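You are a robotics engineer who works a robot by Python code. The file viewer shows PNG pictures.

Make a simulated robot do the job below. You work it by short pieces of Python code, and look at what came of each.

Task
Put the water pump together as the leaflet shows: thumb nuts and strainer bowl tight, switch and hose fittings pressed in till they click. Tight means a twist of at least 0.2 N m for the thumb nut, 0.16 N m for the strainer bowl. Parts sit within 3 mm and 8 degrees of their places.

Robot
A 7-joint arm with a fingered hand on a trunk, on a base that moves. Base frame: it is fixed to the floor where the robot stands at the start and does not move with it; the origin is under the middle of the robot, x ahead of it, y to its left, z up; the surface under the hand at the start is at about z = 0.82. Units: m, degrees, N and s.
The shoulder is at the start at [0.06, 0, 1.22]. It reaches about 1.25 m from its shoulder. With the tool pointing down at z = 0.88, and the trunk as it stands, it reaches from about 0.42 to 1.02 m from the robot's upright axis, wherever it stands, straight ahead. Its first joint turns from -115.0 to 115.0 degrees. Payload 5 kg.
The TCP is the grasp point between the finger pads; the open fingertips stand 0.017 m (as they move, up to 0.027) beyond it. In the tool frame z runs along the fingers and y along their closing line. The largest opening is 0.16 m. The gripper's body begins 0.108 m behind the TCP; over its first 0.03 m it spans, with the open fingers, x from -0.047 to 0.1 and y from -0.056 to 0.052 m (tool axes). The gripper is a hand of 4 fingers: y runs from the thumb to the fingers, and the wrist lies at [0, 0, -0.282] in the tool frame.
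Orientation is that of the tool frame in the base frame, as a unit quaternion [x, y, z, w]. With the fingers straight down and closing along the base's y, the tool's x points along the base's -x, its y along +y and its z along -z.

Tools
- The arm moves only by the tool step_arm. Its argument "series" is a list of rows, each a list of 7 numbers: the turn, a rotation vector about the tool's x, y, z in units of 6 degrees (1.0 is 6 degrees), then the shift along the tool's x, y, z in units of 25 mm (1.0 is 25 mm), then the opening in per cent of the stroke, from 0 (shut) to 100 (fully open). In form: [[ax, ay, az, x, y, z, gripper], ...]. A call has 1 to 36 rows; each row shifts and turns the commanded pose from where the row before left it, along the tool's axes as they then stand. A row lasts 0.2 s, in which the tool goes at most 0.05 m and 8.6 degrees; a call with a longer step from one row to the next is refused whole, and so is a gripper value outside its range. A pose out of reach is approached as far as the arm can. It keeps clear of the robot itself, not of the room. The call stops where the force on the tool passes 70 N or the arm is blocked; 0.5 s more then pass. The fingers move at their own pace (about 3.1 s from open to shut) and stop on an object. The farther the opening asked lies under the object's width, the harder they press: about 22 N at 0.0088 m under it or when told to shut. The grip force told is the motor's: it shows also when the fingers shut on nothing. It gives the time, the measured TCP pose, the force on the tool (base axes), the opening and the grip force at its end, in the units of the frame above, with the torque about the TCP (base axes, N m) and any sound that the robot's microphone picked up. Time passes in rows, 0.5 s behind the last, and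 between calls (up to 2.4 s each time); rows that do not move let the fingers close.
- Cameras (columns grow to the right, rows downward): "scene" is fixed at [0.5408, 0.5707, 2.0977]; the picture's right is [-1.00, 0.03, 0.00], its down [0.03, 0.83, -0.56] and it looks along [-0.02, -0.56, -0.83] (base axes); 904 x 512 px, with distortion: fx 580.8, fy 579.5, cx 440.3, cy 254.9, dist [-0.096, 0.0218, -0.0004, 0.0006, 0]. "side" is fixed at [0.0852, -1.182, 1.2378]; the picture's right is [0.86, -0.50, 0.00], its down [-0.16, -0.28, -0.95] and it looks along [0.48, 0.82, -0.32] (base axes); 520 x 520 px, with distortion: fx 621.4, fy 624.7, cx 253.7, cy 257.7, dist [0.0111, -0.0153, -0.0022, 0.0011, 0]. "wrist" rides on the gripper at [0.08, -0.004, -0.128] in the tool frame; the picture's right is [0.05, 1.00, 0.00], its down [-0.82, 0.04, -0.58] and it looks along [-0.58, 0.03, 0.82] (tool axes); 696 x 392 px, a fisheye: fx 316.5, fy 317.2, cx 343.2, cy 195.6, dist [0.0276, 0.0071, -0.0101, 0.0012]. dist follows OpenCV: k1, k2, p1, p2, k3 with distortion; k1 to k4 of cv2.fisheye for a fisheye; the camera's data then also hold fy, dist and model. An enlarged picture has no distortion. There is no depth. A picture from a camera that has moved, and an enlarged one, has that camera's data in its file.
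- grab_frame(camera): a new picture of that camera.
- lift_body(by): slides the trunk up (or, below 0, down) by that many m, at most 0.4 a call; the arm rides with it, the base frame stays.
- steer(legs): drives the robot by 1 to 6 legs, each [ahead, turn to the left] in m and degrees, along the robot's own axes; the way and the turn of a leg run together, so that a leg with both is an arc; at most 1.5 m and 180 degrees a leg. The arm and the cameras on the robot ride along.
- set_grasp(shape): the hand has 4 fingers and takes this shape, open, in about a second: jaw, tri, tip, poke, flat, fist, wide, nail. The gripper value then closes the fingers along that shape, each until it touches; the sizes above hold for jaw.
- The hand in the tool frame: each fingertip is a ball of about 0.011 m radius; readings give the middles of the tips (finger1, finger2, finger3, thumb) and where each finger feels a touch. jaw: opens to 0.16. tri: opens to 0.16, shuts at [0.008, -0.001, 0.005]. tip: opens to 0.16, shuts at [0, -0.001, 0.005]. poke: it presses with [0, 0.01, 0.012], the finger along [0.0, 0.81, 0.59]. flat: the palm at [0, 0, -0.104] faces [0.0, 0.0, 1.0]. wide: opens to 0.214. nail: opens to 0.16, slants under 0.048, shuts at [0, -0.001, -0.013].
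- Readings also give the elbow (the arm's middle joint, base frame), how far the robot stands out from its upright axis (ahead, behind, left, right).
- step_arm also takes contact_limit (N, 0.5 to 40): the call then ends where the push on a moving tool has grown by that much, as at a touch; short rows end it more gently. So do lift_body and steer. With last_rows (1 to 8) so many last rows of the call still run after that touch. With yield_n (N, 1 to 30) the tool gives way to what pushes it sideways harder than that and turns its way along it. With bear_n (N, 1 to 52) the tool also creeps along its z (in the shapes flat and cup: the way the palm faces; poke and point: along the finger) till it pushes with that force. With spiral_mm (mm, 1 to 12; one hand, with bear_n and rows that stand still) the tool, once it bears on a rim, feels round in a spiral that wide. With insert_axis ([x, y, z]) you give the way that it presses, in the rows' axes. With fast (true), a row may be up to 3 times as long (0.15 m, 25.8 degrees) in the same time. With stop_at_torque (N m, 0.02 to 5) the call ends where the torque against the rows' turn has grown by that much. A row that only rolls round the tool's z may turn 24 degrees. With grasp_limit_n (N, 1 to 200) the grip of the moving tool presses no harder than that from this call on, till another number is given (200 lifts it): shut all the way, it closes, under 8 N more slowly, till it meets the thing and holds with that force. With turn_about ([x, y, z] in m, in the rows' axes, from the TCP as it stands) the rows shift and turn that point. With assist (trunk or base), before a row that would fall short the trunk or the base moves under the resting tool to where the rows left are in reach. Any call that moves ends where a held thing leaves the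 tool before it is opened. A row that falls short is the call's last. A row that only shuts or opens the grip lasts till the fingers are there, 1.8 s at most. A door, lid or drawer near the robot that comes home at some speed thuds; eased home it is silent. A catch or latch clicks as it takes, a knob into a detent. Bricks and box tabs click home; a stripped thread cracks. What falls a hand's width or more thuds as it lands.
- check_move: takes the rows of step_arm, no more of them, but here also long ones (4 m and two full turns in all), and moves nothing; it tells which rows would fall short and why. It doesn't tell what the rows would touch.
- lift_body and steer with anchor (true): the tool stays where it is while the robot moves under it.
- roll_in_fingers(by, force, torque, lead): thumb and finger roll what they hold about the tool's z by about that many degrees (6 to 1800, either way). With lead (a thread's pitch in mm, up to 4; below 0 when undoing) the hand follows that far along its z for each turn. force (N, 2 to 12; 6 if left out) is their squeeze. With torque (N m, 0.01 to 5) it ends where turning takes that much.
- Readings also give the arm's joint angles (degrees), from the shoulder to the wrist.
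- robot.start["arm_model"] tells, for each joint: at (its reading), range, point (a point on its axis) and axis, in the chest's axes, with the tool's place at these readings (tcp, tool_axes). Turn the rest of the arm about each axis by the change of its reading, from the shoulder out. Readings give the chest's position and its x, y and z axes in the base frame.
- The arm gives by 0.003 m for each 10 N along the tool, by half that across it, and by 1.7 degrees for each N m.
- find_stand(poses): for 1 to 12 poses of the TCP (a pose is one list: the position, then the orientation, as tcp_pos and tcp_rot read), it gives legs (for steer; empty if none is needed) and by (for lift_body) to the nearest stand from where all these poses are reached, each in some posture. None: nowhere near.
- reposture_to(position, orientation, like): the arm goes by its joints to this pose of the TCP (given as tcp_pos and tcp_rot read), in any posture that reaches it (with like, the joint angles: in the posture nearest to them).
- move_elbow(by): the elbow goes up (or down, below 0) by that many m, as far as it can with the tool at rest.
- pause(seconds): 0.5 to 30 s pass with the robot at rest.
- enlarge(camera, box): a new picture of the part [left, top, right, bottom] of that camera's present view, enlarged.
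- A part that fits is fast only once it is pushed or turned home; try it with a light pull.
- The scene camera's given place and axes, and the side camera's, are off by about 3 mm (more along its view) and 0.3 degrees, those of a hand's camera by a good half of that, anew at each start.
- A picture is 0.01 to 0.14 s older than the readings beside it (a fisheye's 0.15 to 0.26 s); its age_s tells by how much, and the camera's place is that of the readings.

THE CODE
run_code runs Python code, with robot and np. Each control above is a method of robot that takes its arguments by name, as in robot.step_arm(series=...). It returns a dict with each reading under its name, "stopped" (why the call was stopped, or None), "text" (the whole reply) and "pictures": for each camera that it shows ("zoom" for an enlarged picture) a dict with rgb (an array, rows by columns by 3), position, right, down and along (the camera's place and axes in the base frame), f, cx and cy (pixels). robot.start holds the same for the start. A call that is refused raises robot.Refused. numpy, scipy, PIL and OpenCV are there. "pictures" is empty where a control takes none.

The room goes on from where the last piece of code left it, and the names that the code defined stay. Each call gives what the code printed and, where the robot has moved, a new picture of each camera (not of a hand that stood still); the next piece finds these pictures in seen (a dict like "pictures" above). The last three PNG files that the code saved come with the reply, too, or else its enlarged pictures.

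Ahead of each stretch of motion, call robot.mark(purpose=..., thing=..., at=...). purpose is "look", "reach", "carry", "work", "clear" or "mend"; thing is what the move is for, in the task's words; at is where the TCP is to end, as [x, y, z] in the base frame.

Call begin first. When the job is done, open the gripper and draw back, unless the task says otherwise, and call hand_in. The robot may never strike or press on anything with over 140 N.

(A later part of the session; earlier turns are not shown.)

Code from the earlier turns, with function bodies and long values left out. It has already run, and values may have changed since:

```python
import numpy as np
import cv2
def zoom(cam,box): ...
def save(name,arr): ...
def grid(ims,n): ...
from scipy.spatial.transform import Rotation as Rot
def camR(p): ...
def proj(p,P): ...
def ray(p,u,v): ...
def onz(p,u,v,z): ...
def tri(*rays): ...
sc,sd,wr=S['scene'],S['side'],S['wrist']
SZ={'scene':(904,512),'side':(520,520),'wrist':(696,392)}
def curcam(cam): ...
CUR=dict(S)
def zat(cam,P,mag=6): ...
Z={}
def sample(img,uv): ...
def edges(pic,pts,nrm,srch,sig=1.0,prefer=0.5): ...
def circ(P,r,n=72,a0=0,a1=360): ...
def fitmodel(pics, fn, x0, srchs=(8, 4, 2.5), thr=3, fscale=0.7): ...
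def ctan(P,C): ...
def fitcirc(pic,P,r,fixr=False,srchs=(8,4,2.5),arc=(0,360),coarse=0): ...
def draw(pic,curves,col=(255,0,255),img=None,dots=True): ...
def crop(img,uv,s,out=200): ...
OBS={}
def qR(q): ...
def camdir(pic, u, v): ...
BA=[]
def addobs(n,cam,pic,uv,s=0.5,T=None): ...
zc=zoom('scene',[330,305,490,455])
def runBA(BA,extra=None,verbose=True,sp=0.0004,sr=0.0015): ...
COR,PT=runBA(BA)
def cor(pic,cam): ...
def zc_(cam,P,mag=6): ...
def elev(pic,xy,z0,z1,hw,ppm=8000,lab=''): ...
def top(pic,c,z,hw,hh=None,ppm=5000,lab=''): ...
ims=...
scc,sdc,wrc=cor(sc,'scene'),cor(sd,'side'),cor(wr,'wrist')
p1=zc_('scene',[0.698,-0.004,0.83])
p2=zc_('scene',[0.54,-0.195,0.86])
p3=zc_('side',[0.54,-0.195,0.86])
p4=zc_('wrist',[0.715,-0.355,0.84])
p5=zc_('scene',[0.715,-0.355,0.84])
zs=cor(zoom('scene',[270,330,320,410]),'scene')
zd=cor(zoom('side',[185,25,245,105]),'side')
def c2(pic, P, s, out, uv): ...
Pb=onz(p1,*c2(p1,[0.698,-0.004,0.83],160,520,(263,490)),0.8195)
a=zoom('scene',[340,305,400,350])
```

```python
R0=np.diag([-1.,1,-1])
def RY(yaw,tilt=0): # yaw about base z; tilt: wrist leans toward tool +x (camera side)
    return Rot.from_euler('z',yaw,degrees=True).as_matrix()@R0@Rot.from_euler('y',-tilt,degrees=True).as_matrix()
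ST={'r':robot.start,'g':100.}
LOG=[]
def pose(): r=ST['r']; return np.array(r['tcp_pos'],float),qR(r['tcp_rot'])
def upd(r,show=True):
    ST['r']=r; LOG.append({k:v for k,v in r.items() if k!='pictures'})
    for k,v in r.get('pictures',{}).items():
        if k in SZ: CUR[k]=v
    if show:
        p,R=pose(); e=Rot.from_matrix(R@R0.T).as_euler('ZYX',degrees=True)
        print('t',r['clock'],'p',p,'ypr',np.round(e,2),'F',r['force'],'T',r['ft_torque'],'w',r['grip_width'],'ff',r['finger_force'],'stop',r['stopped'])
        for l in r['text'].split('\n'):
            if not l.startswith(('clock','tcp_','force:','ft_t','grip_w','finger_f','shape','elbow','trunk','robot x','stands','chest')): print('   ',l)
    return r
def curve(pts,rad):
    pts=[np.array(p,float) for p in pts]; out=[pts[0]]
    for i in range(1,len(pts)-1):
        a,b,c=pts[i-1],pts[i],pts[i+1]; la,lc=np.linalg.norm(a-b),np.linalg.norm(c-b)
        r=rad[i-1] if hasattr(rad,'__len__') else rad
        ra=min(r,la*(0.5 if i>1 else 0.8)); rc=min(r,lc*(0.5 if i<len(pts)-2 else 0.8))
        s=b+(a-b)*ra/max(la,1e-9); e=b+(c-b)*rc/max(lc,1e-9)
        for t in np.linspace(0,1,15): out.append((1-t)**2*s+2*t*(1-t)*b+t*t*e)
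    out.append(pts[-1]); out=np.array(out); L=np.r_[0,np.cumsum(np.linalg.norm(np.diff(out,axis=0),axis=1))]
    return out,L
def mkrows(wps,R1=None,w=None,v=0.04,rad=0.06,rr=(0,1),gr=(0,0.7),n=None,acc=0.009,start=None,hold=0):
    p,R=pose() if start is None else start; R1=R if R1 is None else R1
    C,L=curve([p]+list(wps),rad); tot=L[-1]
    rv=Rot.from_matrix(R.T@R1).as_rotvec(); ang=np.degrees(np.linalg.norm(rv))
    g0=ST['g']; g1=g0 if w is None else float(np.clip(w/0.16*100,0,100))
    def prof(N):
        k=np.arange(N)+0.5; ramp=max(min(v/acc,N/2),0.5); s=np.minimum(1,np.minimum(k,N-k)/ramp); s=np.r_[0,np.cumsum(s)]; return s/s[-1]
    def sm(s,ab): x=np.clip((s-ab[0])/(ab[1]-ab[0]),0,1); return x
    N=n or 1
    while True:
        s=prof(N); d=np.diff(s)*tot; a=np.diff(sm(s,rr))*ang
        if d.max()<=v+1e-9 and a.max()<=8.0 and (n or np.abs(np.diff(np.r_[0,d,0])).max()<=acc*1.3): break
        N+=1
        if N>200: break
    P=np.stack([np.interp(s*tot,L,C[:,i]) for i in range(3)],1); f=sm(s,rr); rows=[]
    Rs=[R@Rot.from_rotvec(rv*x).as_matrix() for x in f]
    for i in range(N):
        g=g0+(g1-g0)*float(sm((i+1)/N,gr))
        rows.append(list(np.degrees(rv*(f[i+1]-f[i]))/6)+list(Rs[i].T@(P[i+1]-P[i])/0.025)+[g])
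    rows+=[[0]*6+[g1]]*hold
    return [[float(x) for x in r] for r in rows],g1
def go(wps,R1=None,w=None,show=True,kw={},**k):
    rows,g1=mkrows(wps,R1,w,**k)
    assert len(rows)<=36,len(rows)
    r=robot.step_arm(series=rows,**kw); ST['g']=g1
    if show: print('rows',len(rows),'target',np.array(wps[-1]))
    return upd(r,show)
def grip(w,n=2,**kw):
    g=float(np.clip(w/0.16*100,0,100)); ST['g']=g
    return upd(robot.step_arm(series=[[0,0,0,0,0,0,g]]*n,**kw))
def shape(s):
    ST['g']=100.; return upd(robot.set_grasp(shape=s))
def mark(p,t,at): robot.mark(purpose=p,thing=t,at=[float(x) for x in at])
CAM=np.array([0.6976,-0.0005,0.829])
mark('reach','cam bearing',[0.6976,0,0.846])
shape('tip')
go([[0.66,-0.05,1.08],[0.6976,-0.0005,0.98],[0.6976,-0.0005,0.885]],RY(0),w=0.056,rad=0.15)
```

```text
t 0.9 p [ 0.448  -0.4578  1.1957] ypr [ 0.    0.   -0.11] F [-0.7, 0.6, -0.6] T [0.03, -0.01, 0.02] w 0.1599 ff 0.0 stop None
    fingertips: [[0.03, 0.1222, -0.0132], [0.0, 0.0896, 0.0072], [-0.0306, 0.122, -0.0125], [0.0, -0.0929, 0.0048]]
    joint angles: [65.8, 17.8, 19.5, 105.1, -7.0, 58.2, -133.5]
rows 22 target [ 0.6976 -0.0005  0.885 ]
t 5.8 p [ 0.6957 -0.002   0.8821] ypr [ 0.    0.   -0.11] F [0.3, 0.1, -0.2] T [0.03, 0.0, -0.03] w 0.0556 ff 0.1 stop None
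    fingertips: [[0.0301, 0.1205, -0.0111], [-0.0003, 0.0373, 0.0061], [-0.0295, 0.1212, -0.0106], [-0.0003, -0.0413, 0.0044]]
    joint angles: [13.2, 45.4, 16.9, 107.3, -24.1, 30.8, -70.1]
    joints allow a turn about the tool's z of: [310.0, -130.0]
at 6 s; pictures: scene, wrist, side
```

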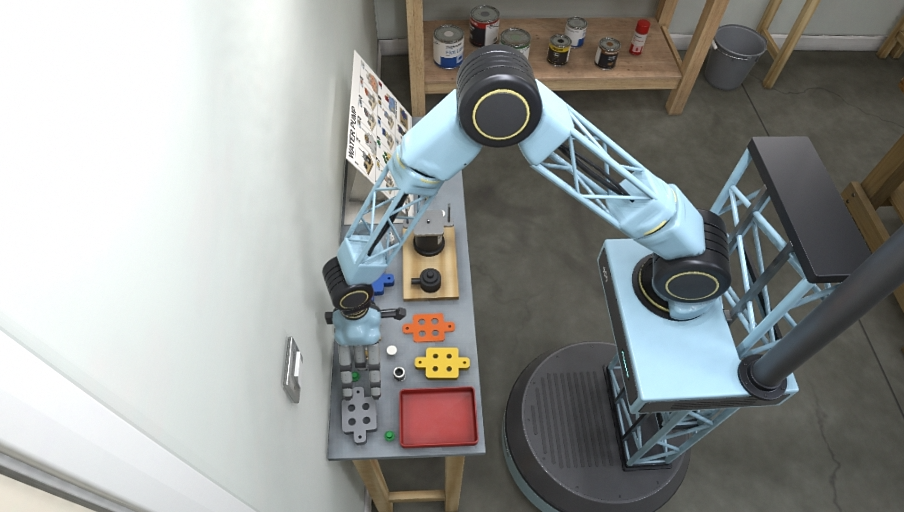

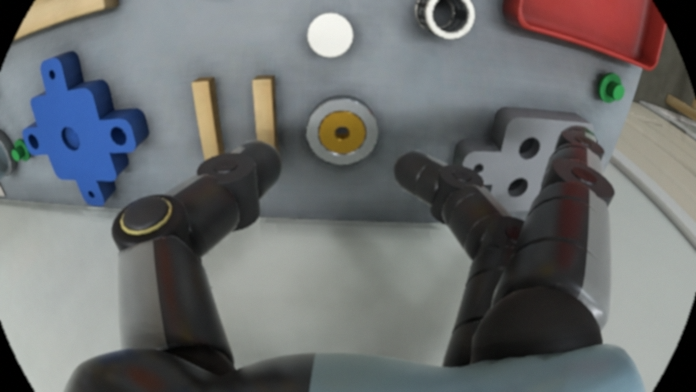

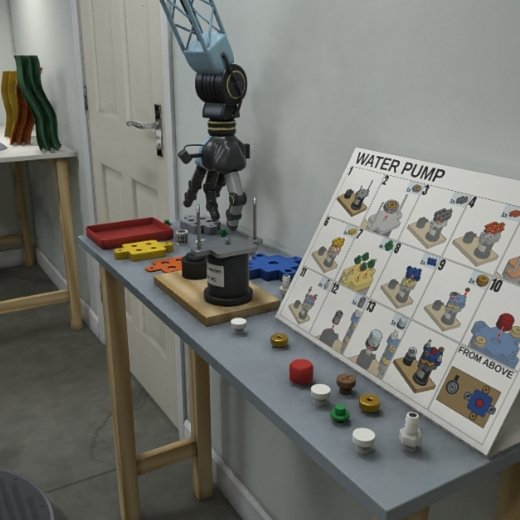

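```python
print(ST['r']['text'])
a=cor(zoom('scene',[300,250,430,410]),'scene'); b=cor(zoom('side',[150,50,290,240]),'side')
save('a.png',np.hstack([a['rgb'][:513,200:700],b['rgb'][:513]]))
c=zoom('wrist',[230,60,460,290]); save('b.png',c['rgb'])
W1={}
def wobs(n,P,r,add=True,coarse=14,**k):
    pic=zat('wrist',P); pc=cor(pic,'wrist'); C,rr,q=fitcirc(pc,P,r,coarse=coarse,srchs=(4,2.5),**k); uv=proj(pc,C)[0]
    print(n,'prior',np.array(P),'seen',C,round(rr,4),round(q,2))
    if add and q>0.8: addobs(n,'wrist',pic,uv,0.7)
    return crop(draw(pc,[circ(C,rr,24)]),uv,max(100,3*rr*pic['f']/np.linalg.norm(C-pic['position'])),200)
pic,C,r,q=OBS['pD']['scene']; addobs('pD','scene',pic,proj(pic,C)[0]); PT['pD']=onz(cor(pic,'scene'),*proj(pic,C)[0],0.8395)
C=fitcirc(p1,CAM,0.00495,srchs=(3,2))[0]; addobs('cam','scene',p1['raw'],proj(p1,C)[0]); PT['cam']=C
t=[wobs(n,PT[n],r) for n,r in (('cam',.00495),('pD',.012),('g3',.006),('grey4',.0037),('grey0',.0085),('grey1',.0085),('blueC',.0103),('g1',.006))]
save('c.png',grid(t,4))
```

```text
clock: 5.8
tcp_pos: [0.6957, -0.002, 0.8821]
tcp_rot: [0.0, 1.0, -0.001, 0.0]
force: [0.3, 0.1, -0.2]
ft_torque: [0.03, 0.0, -0.03]
grip_width: 0.0556
finger_force: 0.1
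shape: tip
fingertips: [[0.0301, 0.1205, -0.0111], [-0.0003, 0.0373, 0.0061], [-0.0295, 0.1212, -0.0106], [-0.0003, -0.0413, 0.0044]]
joint angles: [13.2, 45.4, 16.9, 107.3, -24.1, 30.8, -70.1]
elbow: [0.4392, -0.0776, 1.5431]
joints allow a turn about the tool's z of: [310.0, -130.0]
trunk travel left (down, up): [-0.575, 0.415]
robot x, y, heading: [-0.0013, -0.0015, -0.2]
stands out: [0.763, 0.31, 0.35, 0.35]
chest position: [0.0, -0.0007, 1.2204]
chest axes: [[1.0, 0.0, -0.0001], [0.0, 1.0, 0.0], [0.0001, 0.0, 1.0]]
cam prior [ 0.6976 -0.0005  0.829 ] seen [ 0.6991 -0.0028  0.829 ] 0.005 0.0
pD prior [ 0.6355 -0.0103  0.8395] seen [ 0.634  -0.0122  0.8395] 0.012 0.0
g3 prior [0.6393 0.1916 0.8386] seen [0.6394 0.1897 0.8386] 0.006 0.99
grey4 prior [0.7112 0.0915 0.8392] seen [0.7145 0.0898 0.8392] 0.0037 0.0
grey0 prior [0.7243 0.1287 0.8393] seen [0.7244 0.1265 0.8393] 0.0085 0.18
grey1 prior [0.6924 0.1261 0.8392] seen [0.6924 0.1241 0.8392] 0.0084 0.47
blueC prior [ 0.6962 -0.2097  0.8391] seen [ 0.6946 -0.2102  0.8391] 0.0103 0.0
g1 prior [ 0.7095 -0.3023  0.8387] seen [ 0.7113 -0.3052  0.8387] 0.006 0.0
at 6 s; pictures: a.png, b.png, c.png
```

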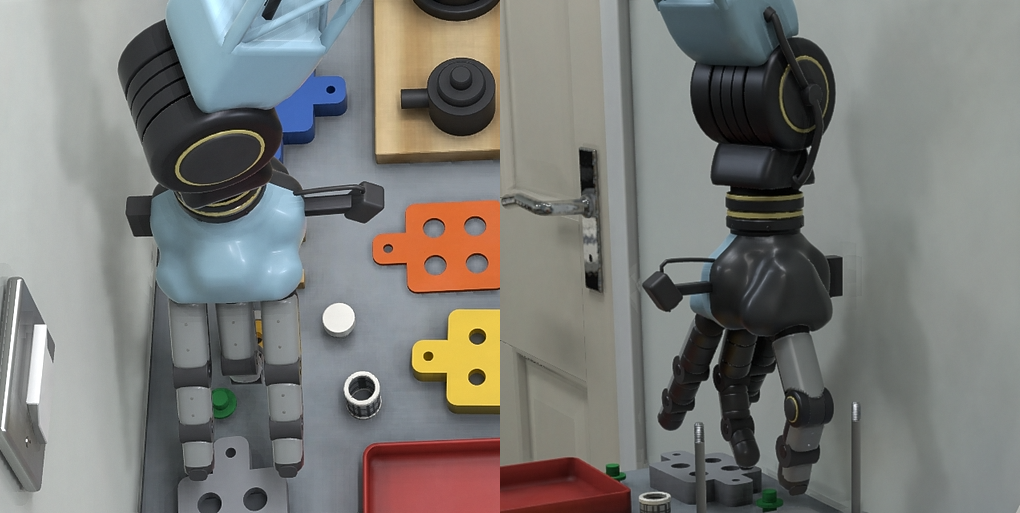

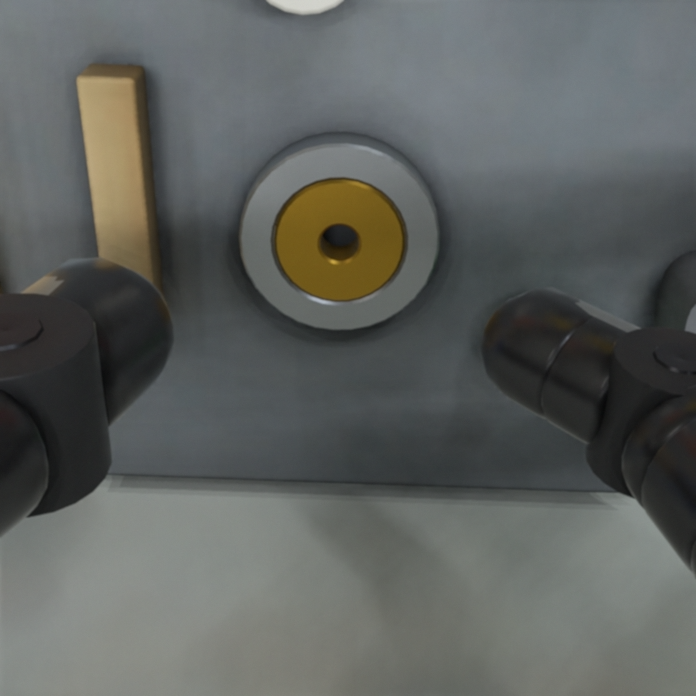

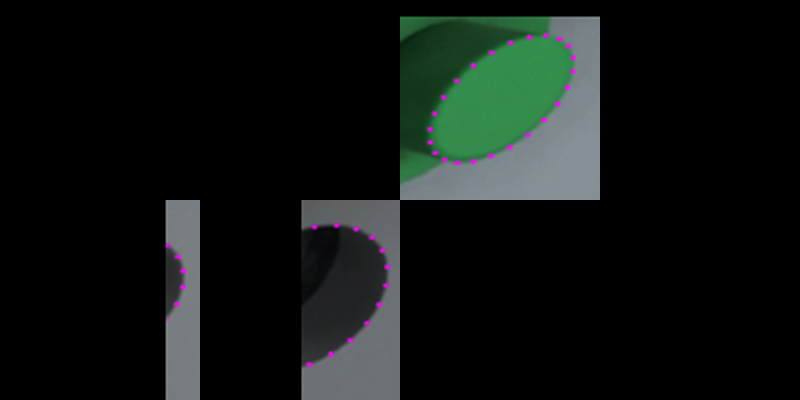

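```python
print(tri(ray(a,200+128,217),ray(b,843-500,275)), onz(a,200+119,60,1.17), onz(a,200+155,270,1.0))
BA[:]=[b_ for b_ in BA if not(b_[0]=='g3' and b_[1]=='wrist')]
def fresh(): CUR['wrist']=robot.grab_frame(camera='wrist')['pictures']['wrist']; ST['fresh']=ST['r']['clock']
_zat=zat
def zat(cam,P,mag=6):
    if cam=='wrist' and ST.get('fresh')!=ST['r']['clock']: fresh()
    return _zat(cam,P,mag)
t=[wobs(n,PT[n],r,coarse=24) for n,r in (('cam',.00495),('pD',.012),('g3',.006),('grey4',.0037),('grey0',.0085),('grey1',.0085),('blueC',.0103),('g1',.006))]
save('c.png',grid(t,4))
```

```text
(array([ 0.762 , -0.0029,  1.0225]), [0.0011294626089656105, 0.0011294626089656556]) [ 0.7443 -0.03    1.17  ] [0.7448 0.0257 1.    ]
cam prior [ 0.6976 -0.0005  0.829 ] seen [ 0.6976 -0.0028  0.829 ] 0.005 0.9
pD prior [ 0.6355 -0.0103  0.8395] seen [ 0.6357 -0.0123  0.8395] 0.0119 1.0
g3 prior [0.6393 0.1916 0.8386] seen [0.6393 0.1895 0.8386] 0.006 0.99
grey4 prior [0.7112 0.0915 0.8392] seen [0.7111 0.0894 0.8392] 0.0037 0.81
grey0 prior [0.7243 0.1287 0.8393] seen [0.7243 0.1265 0.8393] 0.0084 1.0
grey1 prior [0.6924 0.1261 0.8392] seen [0.6924 0.1241 0.8392] 0.0085 1.0
blueC prior [ 0.6962 -0.2097  0.8391] seen [ 0.6961 -0.2109  0.8391] 0.0103 1.0
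g1 prior [ 0.7095 -0.3023  0.8387] seen [ 0.7093 -0.3027  0.8387] 0.006 0.99
at 6 s; pictures: c.png
```

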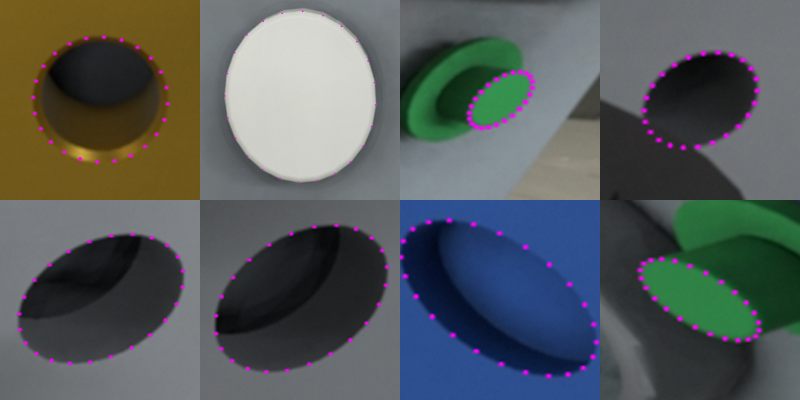

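```python
COR,PT2=runBA(BA); PT.update(PT2)
print({n:PT[n] for n in('cam','pD','grey4','grey5','rodN','rodF','shaft')})
def totool(P): p,R=pose(); return (np.array(P)-p)@R
def tobase(P): p,R=pose(); return np.array(P)@R.T+p
def sil(pic,C,r,a0,a1,n=50):
    d=C-pic['position']; D=np.linalg.norm(d); d/=D; e1=pic['right']-d*(d@pic['right']); e1/=np.linalg.norm(e1); e2=np.cross(d,e1)
    a=np.radians(np.linspace(a0,a1,n))[:,None]; rr=r*np.sqrt(1-(r/D)**2)
    return C-d*r*r/D+rr*(np.cos(a)*e1+np.sin(a)*e2),-np.sin(a)*e1+np.cos(a)*e2
ft=np.array(ST['r']['fingertips']); t=[]
for i,r,arc in((1,.011,(125,275)),(3,.013,(-95,35))):
    C0=tobase(ft[i]); pic=zc_('wrist',C0); p,R=pose()
    fn=lambda x,j: sil(pic,C0+R@np.array([x[0],x[1],0]),x[2],*arc)
    x,q=fitmodel(pic,fn,[0,0,r],srchs=(16,8,4,2.5)); print(i,ft[i],x,q)
    t.append(draw(pic,[fn(x,0)[0]]))
save('a.png',np.hstack(t))
```

```text
rms 0.4688981890549928 worst [('rodFb', 'wrist', np.float64(1.4)), ('g4', 'wrist', np.float64(1.3)), ('rodF', 'scene', np.float64(1.1)), ('nut2', 'scene', np.float64(0.8)), ('cam', 'scene', np.float64(0.8)), ('blueC', 'wrist', np.float64(0.7))]
scene [-1.1879 -0.249   1.9231] [-0.1143  0.1186  0.187 ]
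side [0.0105 1.0427 0.3102] [-0.0787 -0.0179  0.033 ]
wrist [ 0.3979 -0.0042 -1.815 ] [-0.0925  0.0095  0.0399]
views [[-0.227  -0.1365  0.1256 -0.0073 -0.0064  0.0108]
 [ 0.245   0.1363 -0.158  -0.0151  0.0087 -0.0008]]
{'cam': array([ 0.6981, -0.0024,  0.8284]), 'pD': array([ 0.636 , -0.0119,  0.8391]), 'grey4': array([0.7116, 0.0898, 0.8391]), 'grey5': array([0.7036, 0.1935, 0.8391]), 'rodN': array([ 0.4884, -0.3172,  1.0032]), 'rodF': array([ 0.5924, -0.3167,  1.0032]), 'shaft': array([ 0.5401, -0.3172,  0.941 ])}
1 [-0.0003  0.0373  0.0061] [ 0.0007 -0.0011  0.0106] 0.74
3 [-0.0003 -0.0413  0.0044] [-0.003  -0.0047  0.0165] 0.4
at 6 s; pictures: a.png
```

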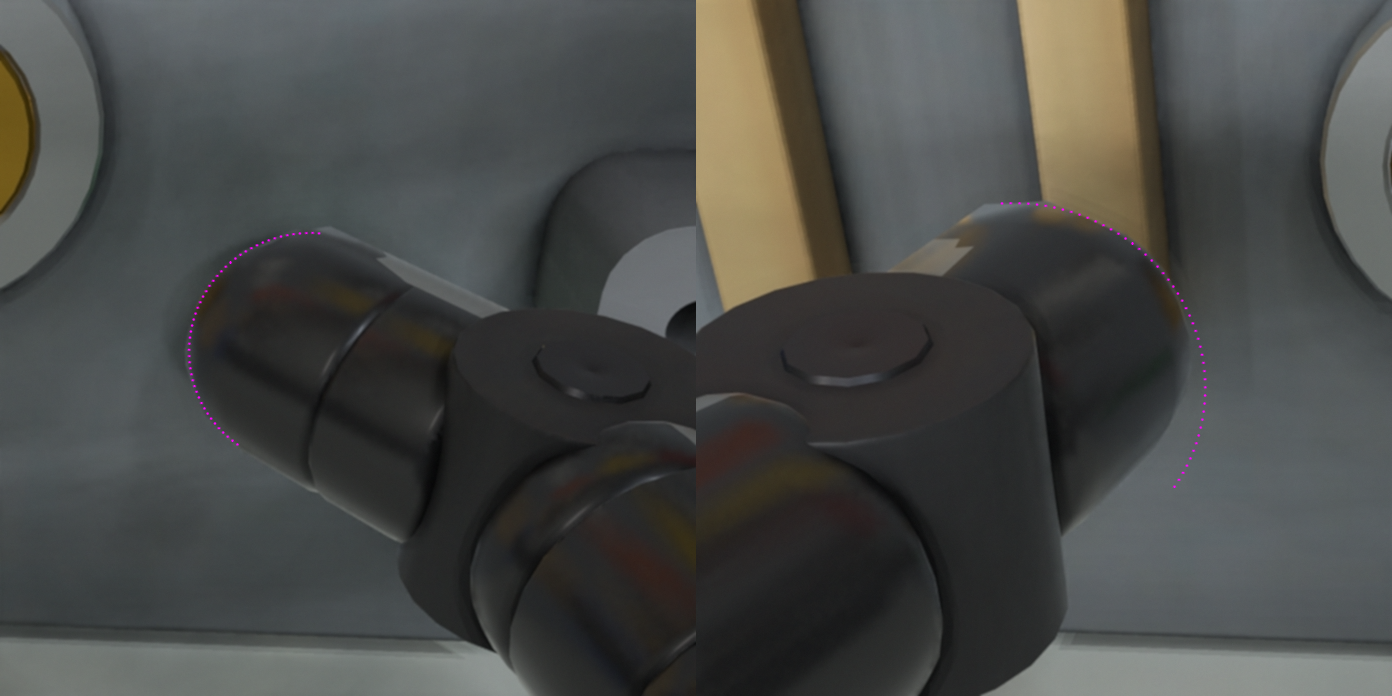

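```python
def ontool(pic,u,v,ax,val):
    o,d=ray(pic,u,v); p,R=pose(); o=(o-p)@R; d=d@R; return o+d*(val-o[ax])/d[ax]
cc=cor(c,'wrist')
for uv in((78,75),(136,78),(145,66),(160,300)): print(onz(cc,*uv,0.831),onz(cc,*uv,0.8195))
w=cor(CUR['wrist'],'wrist')
print('thumb mid joint cap',totool(tri(ray(b if 'raw' in b else b,293,407),ray(w,144,213))[0]),[ontool(w,144,213,0,x) for x in(.016,.019)])
pf=zc_('wrist',tobase(ft[1])); pt=zc_('wrist',tobase(ft[3]))
print('finger distal',[ontool(pf,593,367,0,x) for x in(.012,.014)])
print('thumb distal',[ontool(pt,161,343,0,x) for x in(.014,.017)])
for uv in ((120,225),(172,225)): print(ontool(w,*uv,0,.016))
z1=zc_('side',tobase([0,0,-0.05]),4); save('a.png',cv2.resize(z1['rgb'],None,fx=2,fy=2,interpolation=cv2.INTER_CUBIC))
```

```text
[ 0.663  -0.0571  0.831 ] [ 0.6661 -0.0603  0.8195]
[ 0.663  -0.0455  0.831 ] [ 0.666  -0.048   0.8195]
[ 0.6606 -0.0435  0.831 ] [ 0.6635 -0.0458  0.8195]
[ 0.7132 -0.0441  0.831 ] [ 0.7194 -0.0466  0.8195]
thumb mid joint cap [ 0.0162 -0.0697 -0.057 ] [array([ 0.016 , -0.0704, -0.0552]), array([ 0.019 , -0.0674, -0.0587])]
finger distal [array([ 0.012 ,  0.0527, -0.0145]), array([ 0.014 ,  0.0511, -0.0179])]
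thumb distal [array([ 0.014 , -0.0508, -0.0185]), array([ 0.017 , -0.0487, -0.0236])]
[ 0.016  -0.0768 -0.0624]
[ 0.016  -0.0565 -0.0601]
at 6 s; pictures: a.png
```

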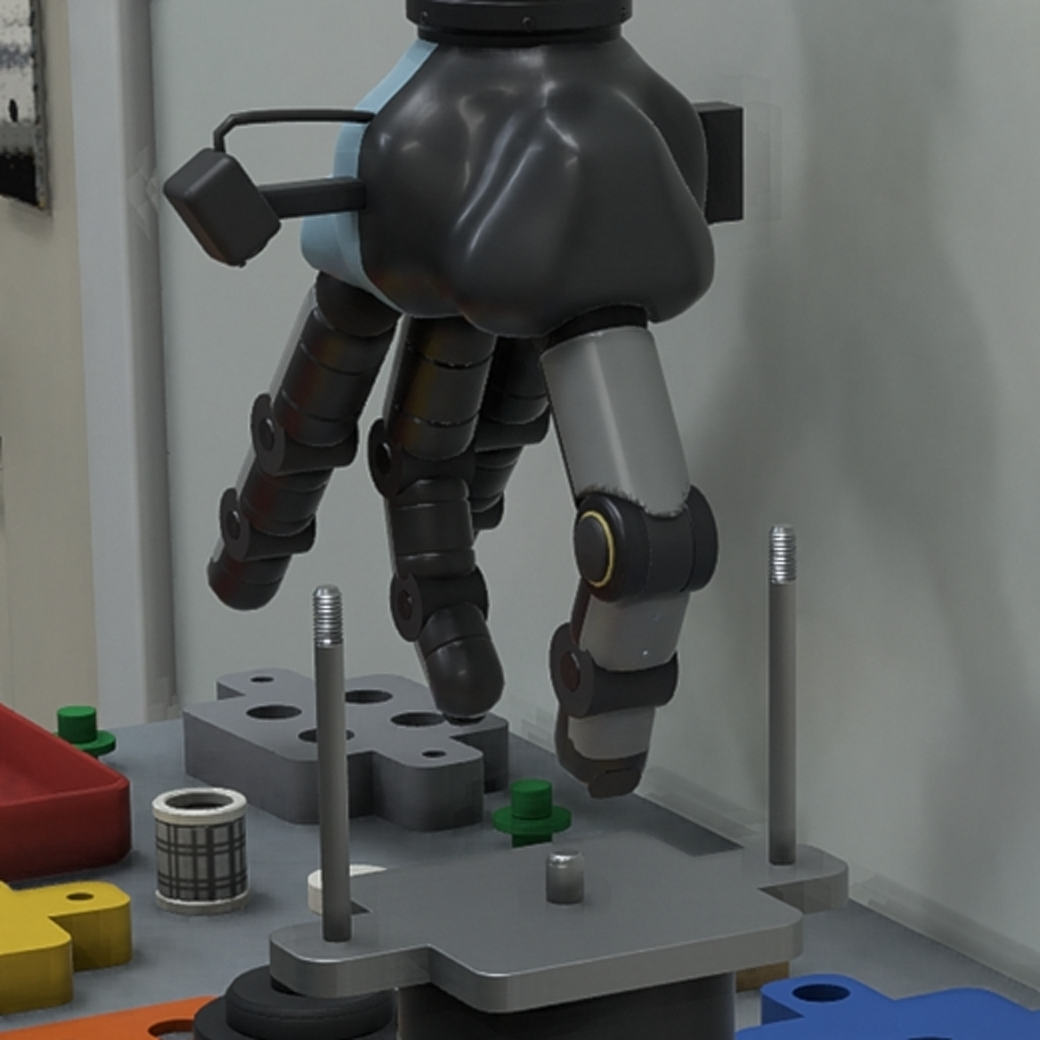

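```python
scc=cor(sc,'scene')
zt=cor(zc,'scene')
print('tray',[onz(zt,*u,0.842) for u in((418,286),(670,275),(684,474),(422,486))])
print('base',[onz(scc,*u,0.8355) for u in((404,227),(454.5,226),(457.5,296),(403.5,298))])
zb=zc_('side',[0.47,0.1,0.84]); 
OBJ={}
def cyl(n,xy,r,z0,z1): OBJ.setdefault(n,[]).append(('c',np.array(xy[:2],float),r,z0,z1))
def box(n,xy,hx,hy,yaw,z0,z1): OBJ.setdefault(n,[]).append(('b',np.array(xy[:2],float),hx,hy,np.radians(yaw),z0,z1))
def plate(n,xy,yaw,z0,z1,cross=False):
    OBJ[n]=[]; box(n,xy,.038,.038,yaw,z0,z1); box(n,xy,.064,.013,yaw,z0,z1)
    if cross: box(n,xy,.013,.066,yaw,z0,z1)
TZ=0.8192
def ctr(a,b): d=PT[a]-PT[b]; return (PT[a]+PT[b])/2,np.degrees(np.arctan2(d[1],d[0]))
PUMP,PYAW=ctr('rodF','rodN'); print(PUMP,PYAW)
GREY,GYAW=ctr('grey5','grey4'); YEL,YYAW=ctr('yellow4','yellow5'); print(GREY,GYAW,YEL,YYAW)
pic,C,r,q=OBS['orange4']['scene']; PT['orange4']=onz(cor(pic,'scene'),*proj(pic,C)[0],PT['orange5'][2]); ORA,OYAW=ctr('orange4','orange5'); print(ORA,OYAW)
plate('grey',GREY,GYAW,TZ,.839);plate('yellow',YEL,YYAW,TZ,.836);plate('orange',ORA,OYAW,TZ,.823);plate('blue',PT['blueC'],0.4,TZ,.839,True)
PT['pC']=np.r_[tri(ray(cor(sd,'side'),238.3,321.5),ray(cor(wr,'wrist'),368.5,89))[0][:2],.8391]; print(PT['pC'])
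PT['brown']=np.array([.539,-.635,.8391]); PT['bowl']=np.array([.716,-.3555,.865]); PT['red']=np.array([0.5057,-0.5848,0.8457])
for n in('pA','pB','pC','pD','brown'): cyl(n,PT[n],.012,TZ,.8392)
for n in('g1','g2','g3','g4'): cyl(n,PT[n],.0115,TZ,.8293); cyl(n,PT[n],.006,TZ,.8385)
for n in('nut1','nut2'): cyl(n,PT[n],.0125,TZ,.8336)
for n in('fitA','fitB'): cyl(n,PT[n],.0127,TZ,.8395); cyl(n,PT[n],.0072,TZ,.862)
cyl('red',PT['red'],.016,TZ,.846);cyl('screen',PT['screen'],.013,TZ,.849);cyl('cam',PT['cam'],.0223,TZ,.8285);cyl('bowl',PT['bowl'],.027,TZ,.868)
box('bar1',[.693,-.051],.030,.006,0,TZ,.831);box('bar2',[.693,-.087],.030,.006,0,TZ,.831)
box('tray',[.531,.148],.083,.063,0,TZ,.843)
box('base',[.54,-.262],.066,.107,0,TZ,.8355)
cyl('motor',PUMP,.037,TZ,.925);plate('flange',PUMP,PYAW,.925,.9314)
cyl('rodN',PT['rodN'],.003,.93,1.0035);cyl('rodF',PT['rodF'],.003,.93,1.0035)
STR=np.array([.5392,-.1925,.869]);cyl('strainer',STR,.0267,TZ,.869);cyl('strainer',STR,.019,TZ,.879);cyl('strainer',STR,.009,TZ,.889);box('strainer',[.575,-.1925],.013,.008,0,.845,.861)
box('wall',[.877,0],.1,2,0,0,3);box('lightswitch',[.777,.187],.018,.045,0,1.145,1.236)
def sdf(o,P):
    d=P[:,:2]-o[1]
    if o[0]=='c': a=np.stack([np.linalg.norm(d,axis=1)-o[2],np.maximum(o[3]-P[:,2],P[:,2]-o[4])],1)
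    else:
        c,s=np.cos(o[4]),np.sin(o[4]); a=np.stack([np.abs(d@[c,s])-o[2],np.abs(d@[-s,c])-o[3],np.maximum(o[5]-P[:,2],P[:,2]-o[6])],1)
    return np.linalg.norm(np.maximum(a,0),axis=1)+np.minimum(a.max(1),0)
def leafd(P):
    a=np.array([.577,.82]);b=np.array([.733,1.085]);q=P[:,[0,2]]; t=np.clip((q-a)@(b-a)/((b-a)@(b-a)),0,1); dd=np.linalg.norm(q-a-t[:,None]*(b-a),axis=1)
    behind=((q-a)@np.array([b[1]-a[1],-(b[0]-a[0])])>0)&(P[:,2]<1.085); dd[behind]=0
    return np.hypot(dd,np.maximum(0,np.maximum(P[:,1]+.398,-.825-P[:,1])))
def ik2(b,e,l1,l2,sg):
    d=e-b;D=min(np.linalg.norm(d),l1+l2-1e-6);u=d/np.linalg.norm(d);a=(l1*l1-l2*l2+D*D)/(2*D);h=np.sqrt(max(l1*l1-a*a,0))
    return b+u*a+sg*h*np.array([u[1],-u[0]])
def hand(w,shape='tip'):
    S_=[]
    def chain(x,pts,rs):
        for (a,b),(ra,rb) in zip(zip(pts[:-1],pts[1:]),zip(rs[:-1],rs[1:])):
            for t in np.linspace(0,1,7): q=a+(b-a)*t; S_.append([x,q[0],q[1],ra+(rb-ra)*t])
        for q,r in zip(pts[1:3],rs[1:3]):
            for dx in(-.005,.005): S_.append([x+dx,q[0],q[1],r])
    zt=0.006 if not(shape=='nail' and w<.048) else 0.006
    tip=np.array([w/2+.010,zt]);dj=tip+[.0135,-.0235];b=np.array([.035,-.115]);fin=[tip,dj,ik2(b,dj,.062,.041,1),b]
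    chain(0,fin,[.011,.012,.013,.014])
    for x in(-.03,.03): chain(x,fin if shape=='jaw' else [np.array(v) for v in((.121,-.011),(.106,-.034),(.082,-.066),(.035,-.115))],[.011,.012,.013,.014])
    tip=np.array([-w/2-.014,zt-.002]);dj=tip+[-.010,-.024];b=np.array([-.04,-.115])
    chain(0,[tip,dj,ik2(b,dj,.064,.042,-1),b],[.013,.014,.016,.016])
    for x in(-.028,0,.028):
        for y in(-.036,0,.032):
            for z in(-.125,-.15): S_.append([x,y,z,.022])
    for y in(-.008,.008):
        for z in(-.13,-.15): S_.append([-.058,y,z,.010])
    S_+=[[.086,-.004,-.135,.018],[.06,0,-.14,.012],[0,0,-.2,.036],[0,0,-.235,.045],[0,0,-.282,.062]]
    return np.array(S_)
def clear(p,R,w,shape='tip',skip=(),n=3):
    H=hand(w,shape);P=H[:,:3]@R.T+p;r=H[:,3]
    out=[(float(min((sdf(o,P)-r).min() for o in v)),k) for k,v in OBJ.items() if k not in skip and v]+[(float((leafd(P)-r).min()),'leaflet')]
    return [(round(d*1000,1),k) for d,k in sorted(out)[:n]]
def tcp_for(C,R,off=(0,-0.001,0.005)): return np.array(C,float)-R@np.array(off)
for yaw in(30,40,45,50,55,60,70,80,90):
    for tilt in(0,10,18):
        R=RY(yaw,tilt); print(yaw,tilt,clear(tcp_for([.698,-.0024,TZ+.0125],R),R,.052,skip=['cam']))
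```

```text
tray [array([0.6171, 0.0885, 0.842 ]), array([0.447, 0.087, 0.842]), array([0.4473, 0.2196, 0.842 ]), array([0.6141, 0.2211, 0.842 ])]
base [array([ 0.6062, -0.376 ,  0.8355]), array([ 0.4693, -0.3743,  0.8355]), array([ 0.4727, -0.1553,  0.8355]), array([ 0.6077, -0.1544,  0.8355])]
[ 0.5404 -0.317   1.0032] 0.29641885461866135
[0.7076 0.1417 0.8391] 94.43342452256636 [0.5178 0.0224 0.8362] -2.548889114687601
[ 0.5476 -0.0765  0.8232] 0.8126882698125427
[ 0.5052 -0.4159  0.8391]
30 0 [(-6.3, 'tray'), (-4.0, 'bar1'), (1.0, 'grey')]
30 10 [(-11.8, 'tray'), (-4.2, 'bar1'), (6.1, 'screen')]
30 18 [(-12.5, 'tray'), (-4.6, 'bar1'), (1.4, 'screen')]
40 0 [(-0.3, 'bar1'), (3.0, 'tray'), (3.6, 'screen')]
40 10 [(-0.9, 'bar1'), (1.0, 'screen'), (3.7, 'tray')]
40 18 [(-1.4, 'bar1'), (-0.6, 'screen'), (4.5, 'tray')]
45 0 [(2.3, 'bar1'), (3.3, 'screen'), (8.5, 'tray')]
45 10 [(1.5, 'bar1'), (2.2, 'screen'), (8.3, 'tray')]
45 18 [(1.0, 'bar1'), (1.9, 'screen'), (8.5, 'tray')]
50 0 [(-0.1, 'tray'), (5.3, 'bar1'), (5.8, 'screen')]
50 10 [(1.4, 'tray'), (4.5, 'bar1'), (6.1, 'screen')]
50 18 [(3.4, 'tray'), (3.8, 'bar1'), (4.5, 'yellow')]
55 0 [(-6.1, 'tray'), (4.6, 'yellow'), (4.8, 'wall')]
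55 10 [(-1.3, 'tray'), (-0.5, 'yellow'), (7.7, 'bar1')]
55 18 [(-3.8, 'yellow'), (2.2, 'tray'), (6.9, 'bar1')]
60 0 [(-6.3, 'tray'), (0.7, 'yellow'), (2.0, 'wall')]
60 10 [(-4.8, 'yellow'), (-0.8, 'tray'), (7.5, 'wall')]
60 18 [(-9.4, 'yellow'), (3.5, 'tray'), (7.9, 'pD')]
70 0 [(-2.1, 'wall'), (0.7, 'yellow'), (3.4, 'screen')]
70 10 [(-4.8, 'yellow'), (1.6, 'wall'), (4.9, 'pD')]
70 18 [(-9.4, 'yellow'), (2.2, 'pD'), (4.6, 'wall')]
80 0 [(-4.4, 'wall'), (2.4, 'pD'), (6.3, 'screen')]
80 10 [(-2.4, 'wall'), (0.6, 'pD'), (8.0, 'yellow')]
80 18 [(-0.9, 'wall'), (-0.9, 'pD'), (6.9, 'yellow')]
90 0 [(-4.5, 'wall'), (-2.3, 'pD'), (0.7, 'yellow')]
90 10 [(-4.5, 'wall'), (-3.1, 'pD'), (5.7, 'yellow')]
90 18 [(-4.5, 'wall'), (-3.7, 'pD'), (3.8, 'orange')]
at 6 s; pictures: 158_zoom.png
```

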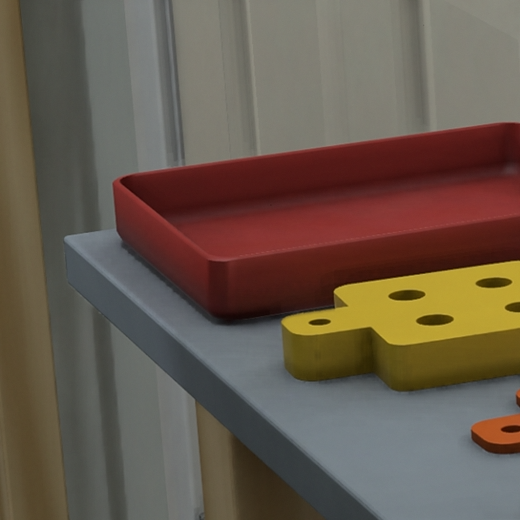

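```python
OBJ['tray']=[];box('tray',[.5315,.154],.085,.066,0,TZ,.842)
R=RY(47.5); tgt=tcp_for([*PT['cam'][:2],TZ+.012+.012],R)
mark('reach','cam bearing',tgt-[0,0,.012])
go([tgt+[0,0,.015],tgt],R,w=0.053,rr=(0,0.6),v=0.01,n=10)
t=[wobs('cam',PT['cam'],.00495,coarse=24),wobs('pD',PT['pD'],.012,coarse=24),wobs('screen',PT['screen'],.013,coarse=24,add=False)]
save('c.png',grid(t,3))
print(totool(PT['cam']))
```

```text
rows 11 target [ 0.6974 -0.0018  0.8482]
t 8.2 p [ 0.7012 -0.0005  0.8502] ypr [47.54 -0.14  0.31] F [0.5, -0.1, -0.1] T [0.04, 0.03, -0.01] w 0.054 ff 0.1 stop None
    fingertips: [[0.0301, 0.1216, -0.0113], [0.0005, 0.037, 0.0059], [-0.0298, 0.1214, -0.0125], [-0.0003, -0.0402, 0.0037]]
    joint angles: [20.4, 51.1, 26.5, 106.0, -39.5, 32.6, -105.7]
    joints allow a turn about the tool's z of: [360.0, -90.0]
cam prior [ 0.6981 -0.0024  0.8284] seen [ 0.7001 -0.0015  0.8284] 0.005 0.0
pD prior [ 0.636  -0.0119  0.8391] seen [ 0.6388 -0.0109  0.8391] 0.0119 0.38
screen prior [0.618  0.0484 0.8488] seen [0.6214 0.0481 0.8488] 0.0128 0.62
[0.0036 0.0008 0.0218]
at 8 s; pictures: scene, wrist, side, c.png
```

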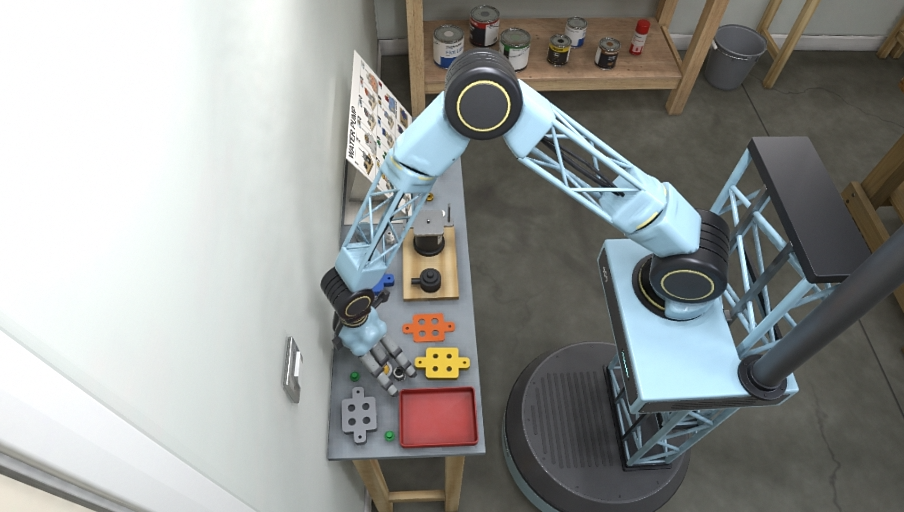

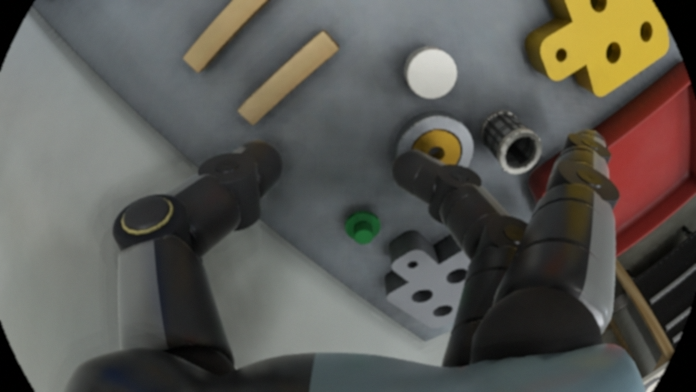

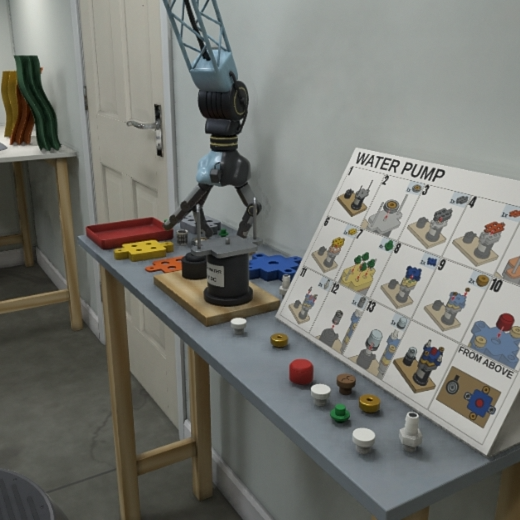

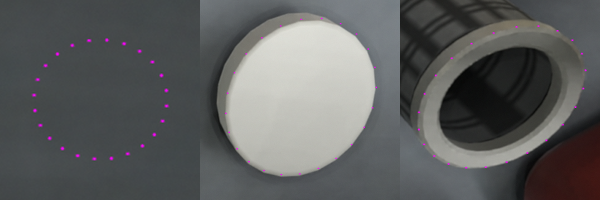

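```python
print(ST['r']['text'])
fresh(); w=cor(CUR['wrist'],'wrist'); print(CUR['wrist']['position'],CUR['wrist']['along'],CUR['wrist']['age_s'])
print(onz(w,436,153,.8284),onz(w,431,72,.8391),onz(w,363,233,.8385),onz(w,522,153,.8488),onz(w,561,55,.836),onz(w,412,265,.839))
save('a.png',zoom('scene',[330,305,490,455])['rgb']); save('b.png',zoom('wrist',[310,20,570,280])['rgb']); save('c.png',zoom('side',[150,170,260,280])['rgb'])
```

```text
clock: 8.2
tcp_pos: [0.7012, -0.0005, 0.8502]
tcp_rot: [-0.403, 0.915, 0.003, 0.0]
force: [0.5, -0.1, -0.1]
ft_torque: [0.04, 0.03, -0.01]
grip_width: 0.054
finger_force: 0.1
shape: tip
fingertips: [[0.0301, 0.1216, -0.0113], [0.0005, 0.037, 0.0059], [-0.0298, 0.1214, -0.0125], [-0.0003, -0.0402, 0.0037]]
joint angles: [20.4, 51.1, 26.5, 106.0, -39.5, 32.6, -105.7]
elbow: [0.4527, -0.1287, 1.5041]
joints allow a turn about the tool's z of: [360.0, -90.0]
trunk travel left (down, up): [-0.575, 0.415]
robot x, y, heading: [-0.0013, -0.0015, -0.2]
stands out: [0.777, 0.31, 0.35, 0.35]
chest position: [0.0001, -0.0005, 1.2204]
chest axes: [[1.0, 0.0, -0.0002], [0.0, 1.0, -0.0002], [0.0002, 0.0002, 1.0]]
[ 0.651  -0.0622  0.9789] [ 0.3654  0.4497 -0.815 ] 0.23
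[0.6603 0.032  0.8284] [ 0.639  -0.0121  0.8391] [0.7223 0.0449 0.8385] [0.6209 0.0484 0.8488] [0.5738 0.0204 0.836 ] [0.7144 0.0895 0.839 ]
at 8 s; pictures: a.png, b.png, c.png
```

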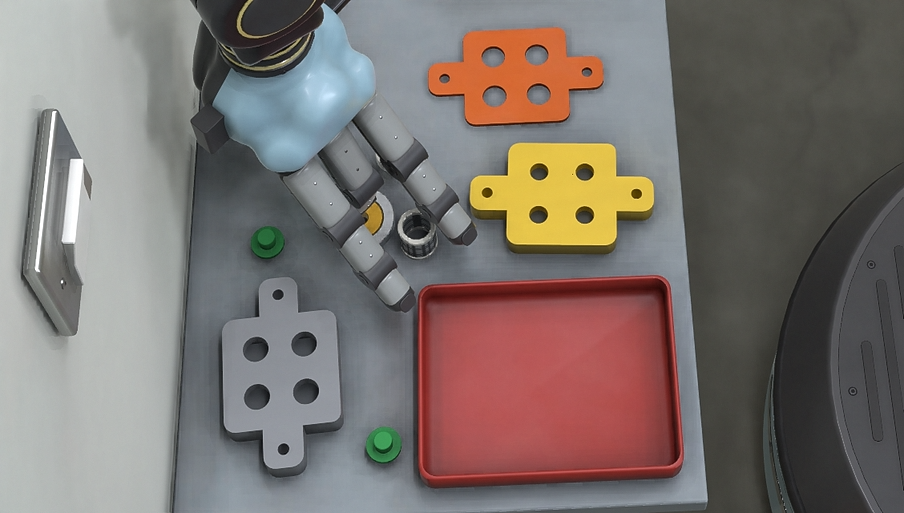

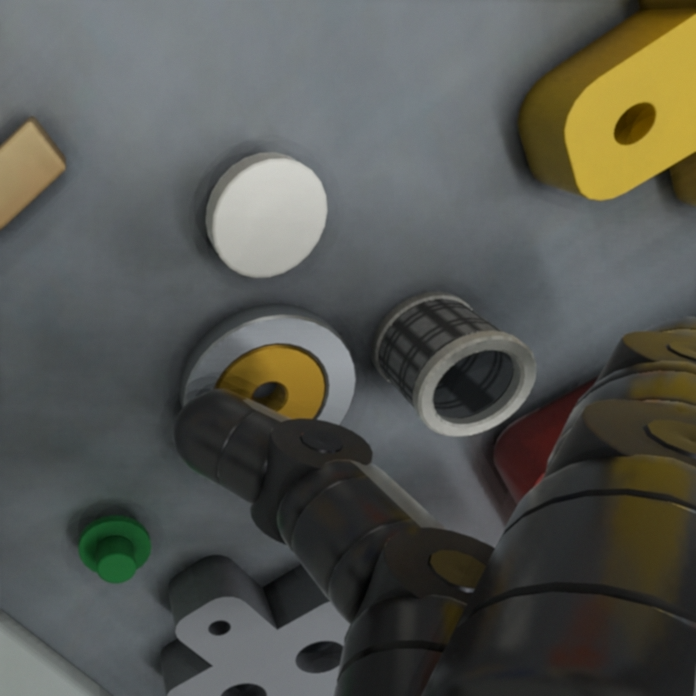

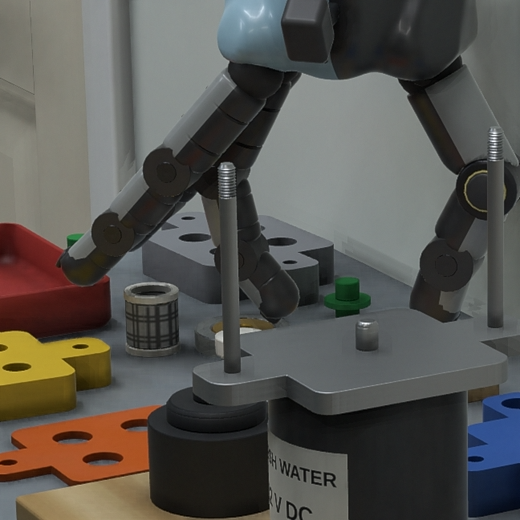

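```python
r=robot.grab_frame(camera='wrist'); print(r['text'], r.keys())
def wobs2(n,P,r,off,**k):
    return wobs(n,np.array(P)+off,r,**k)
off=np.array([.003,0,0])
t=[wobs2('pD',PT['pD'],.012,off,coarse=12),wobs2('yellow4',PT['yellow4'],.0037,off,coarse=24),wobs2('grey4',PT['grey4'],.0037,off,coarse=24),wobs2('grey0',PT['grey0'],.0085,off,coarse=24),wobs2('g2',PT['g2'],.006,[.001,-.002,0],coarse=24),wobs2('yellow0',PT['yellow0'],.0064,off,coarse=24),wobs2('yellow2',PT['yellow2'],.0064,off,coarse=24),wobs2('screen',PT['screen'],.013,off,coarse=12,add=False)]
save('c.png',grid(t,4))
for n,rr in(('g2',.006),('screen',.013),('yellow4',.0037)):
    pic=zc_('scene',PT[n]); print(n,PT[n],fitcirc(pic,PT[n],rr,srchs=(3,2)))
```

```text
taken dict_keys(['stopped', 'text', 'taken', 'pictures'])
pD prior [ 0.639  -0.0119  0.8391] seen [ 0.6391 -0.0107  0.8391] 0.0119 0.99
yellow4 prior [0.5728 0.0201 0.8362] seen [0.5738 0.0204 0.8362] 0.0037 1.0
grey4 prior [0.7146 0.0898 0.8391] seen [0.714  0.0896 0.8391] 0.0036 1.0
grey0 prior [0.7278 0.127  0.8391] seen [0.727  0.1261 0.8391] 0.0083 1.0
g2 prior [0.7228 0.0462 0.8385] seen [0.7242 0.048  0.8385] 0.006 0.88
yellow0 prior [0.5361 0.0058 0.8362] seen [0.5377 0.0062 0.8362] 0.0063 1.0
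yellow2 prior [0.5376 0.0377 0.8362] seen [0.5392 0.0377 0.8362] 0.0063 1.0
screen prior [0.621  0.0484 0.8488] seen [0.6215 0.0482 0.8488] 0.0128 0.78
g2 [0.7218 0.0482 0.8385] (array([0.7217, 0.0482, 0.8385]), np.float64(0.005762062538700096), 1.0)
screen [0.618  0.0484 0.8488] (array([0.6178, 0.0484, 0.8488]), np.float64(0.013058287767732478), 0.7777777777777778)
yellow4 [0.5698 0.0201 0.8362] (array([0.5698, 0.02  , 0.8362]), np.float64(0.0037400201540274177), 1.0)
at 8 s; pictures: c.png
```

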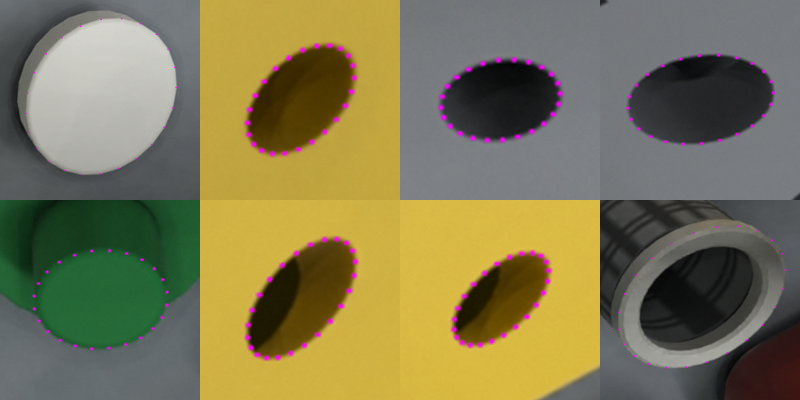

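```python
r=upd(robot.pause(seconds=0.5)); print(r['text'])
fresh(); print(CUR['wrist']['position'],CUR['wrist']['along'],CUR['wrist']['age_s'])
t=[wobs2('pD',PT['pD'],.012,off/2,coarse=24,add=False),wobs2('yellow4',PT['yellow4'],.0037,off/2,coarse=24,add=False),wobs2('grey4',PT['grey4'],.0037,off/2,coarse=24,add=False)]
```

```text
t 8.7 p [ 0.7011 -0.0006  0.8503] ypr [47.39 -0.14  0.31] F [0.1, 0.5, -0.2] T [0.0, -0.03, 0.02] w 0.054 ff 0.1 stop None
    mean force: [0.04, 0.41, -0.29]
    fingertips: [[0.0301, 0.1216, -0.0113], [0.0005, 0.037, 0.0059], [-0.0298, 0.1214, -0.0125], [-0.0003, -0.0402, 0.0037]]
    joint angles: [20.4, 51.1, 26.5, 106.0, -39.5, 32.6, -105.7]
clock: 8.7
tcp_pos: [0.7011, -0.0006, 0.8503]
tcp_rot: [-0.402, 0.916, 0.003, 0.0]
force: [0.1, 0.5, -0.2]
mean force: [0.04, 0.41, -0.29]
ft_torque: [0.0, -0.03, 0.02]
grip_width: 0.054
finger_force: 0.1
shape: tip
fingertips: [[0.0301, 0.1216, -0.0113], [0.0005, 0.037, 0.0059], [-0.0298, 0.1214, -0.0125], [-0.0003, -0.0402, 0.0037]]
joint angles: [20.4, 51.1, 26.5, 106.0, -39.5, 32.6, -105.7]
elbow: [0.4527, -0.1287, 1.5041]
trunk travel left (down, up): [-0.575, 0.415]
robot x, y, heading: [-0.0013, -0.0015, -0.2]
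stands out: [0.777, 0.31, 0.35, 0.35]
chest position: [0.0, -0.0007, 1.2204]
chest axes: [[1.0, 0.0, -0.0001], [0.0, 1.0, 0.0], [0.0001, 0.0, 1.0]]
[ 0.6508 -0.0624  0.979 ] [ 0.3657  0.4496 -0.815 ] 0.242
pD prior [ 0.6375 -0.0119  0.8391] seen [ 0.6387 -0.0114  0.8391] 0.012 0.99
yellow4 prior [0.5713 0.0201 0.8362] seen [0.5724 0.0202 0.8362] 0.0038 1.0
grey4 prior [0.7131 0.0898 0.8391] seen [0.7147 0.0905 0.8391] 0.0037 1.0
at 9 s; pictures: scene, wrist, side, 183_zoom.png, 184_zoom.png, 185_zoom.png
```

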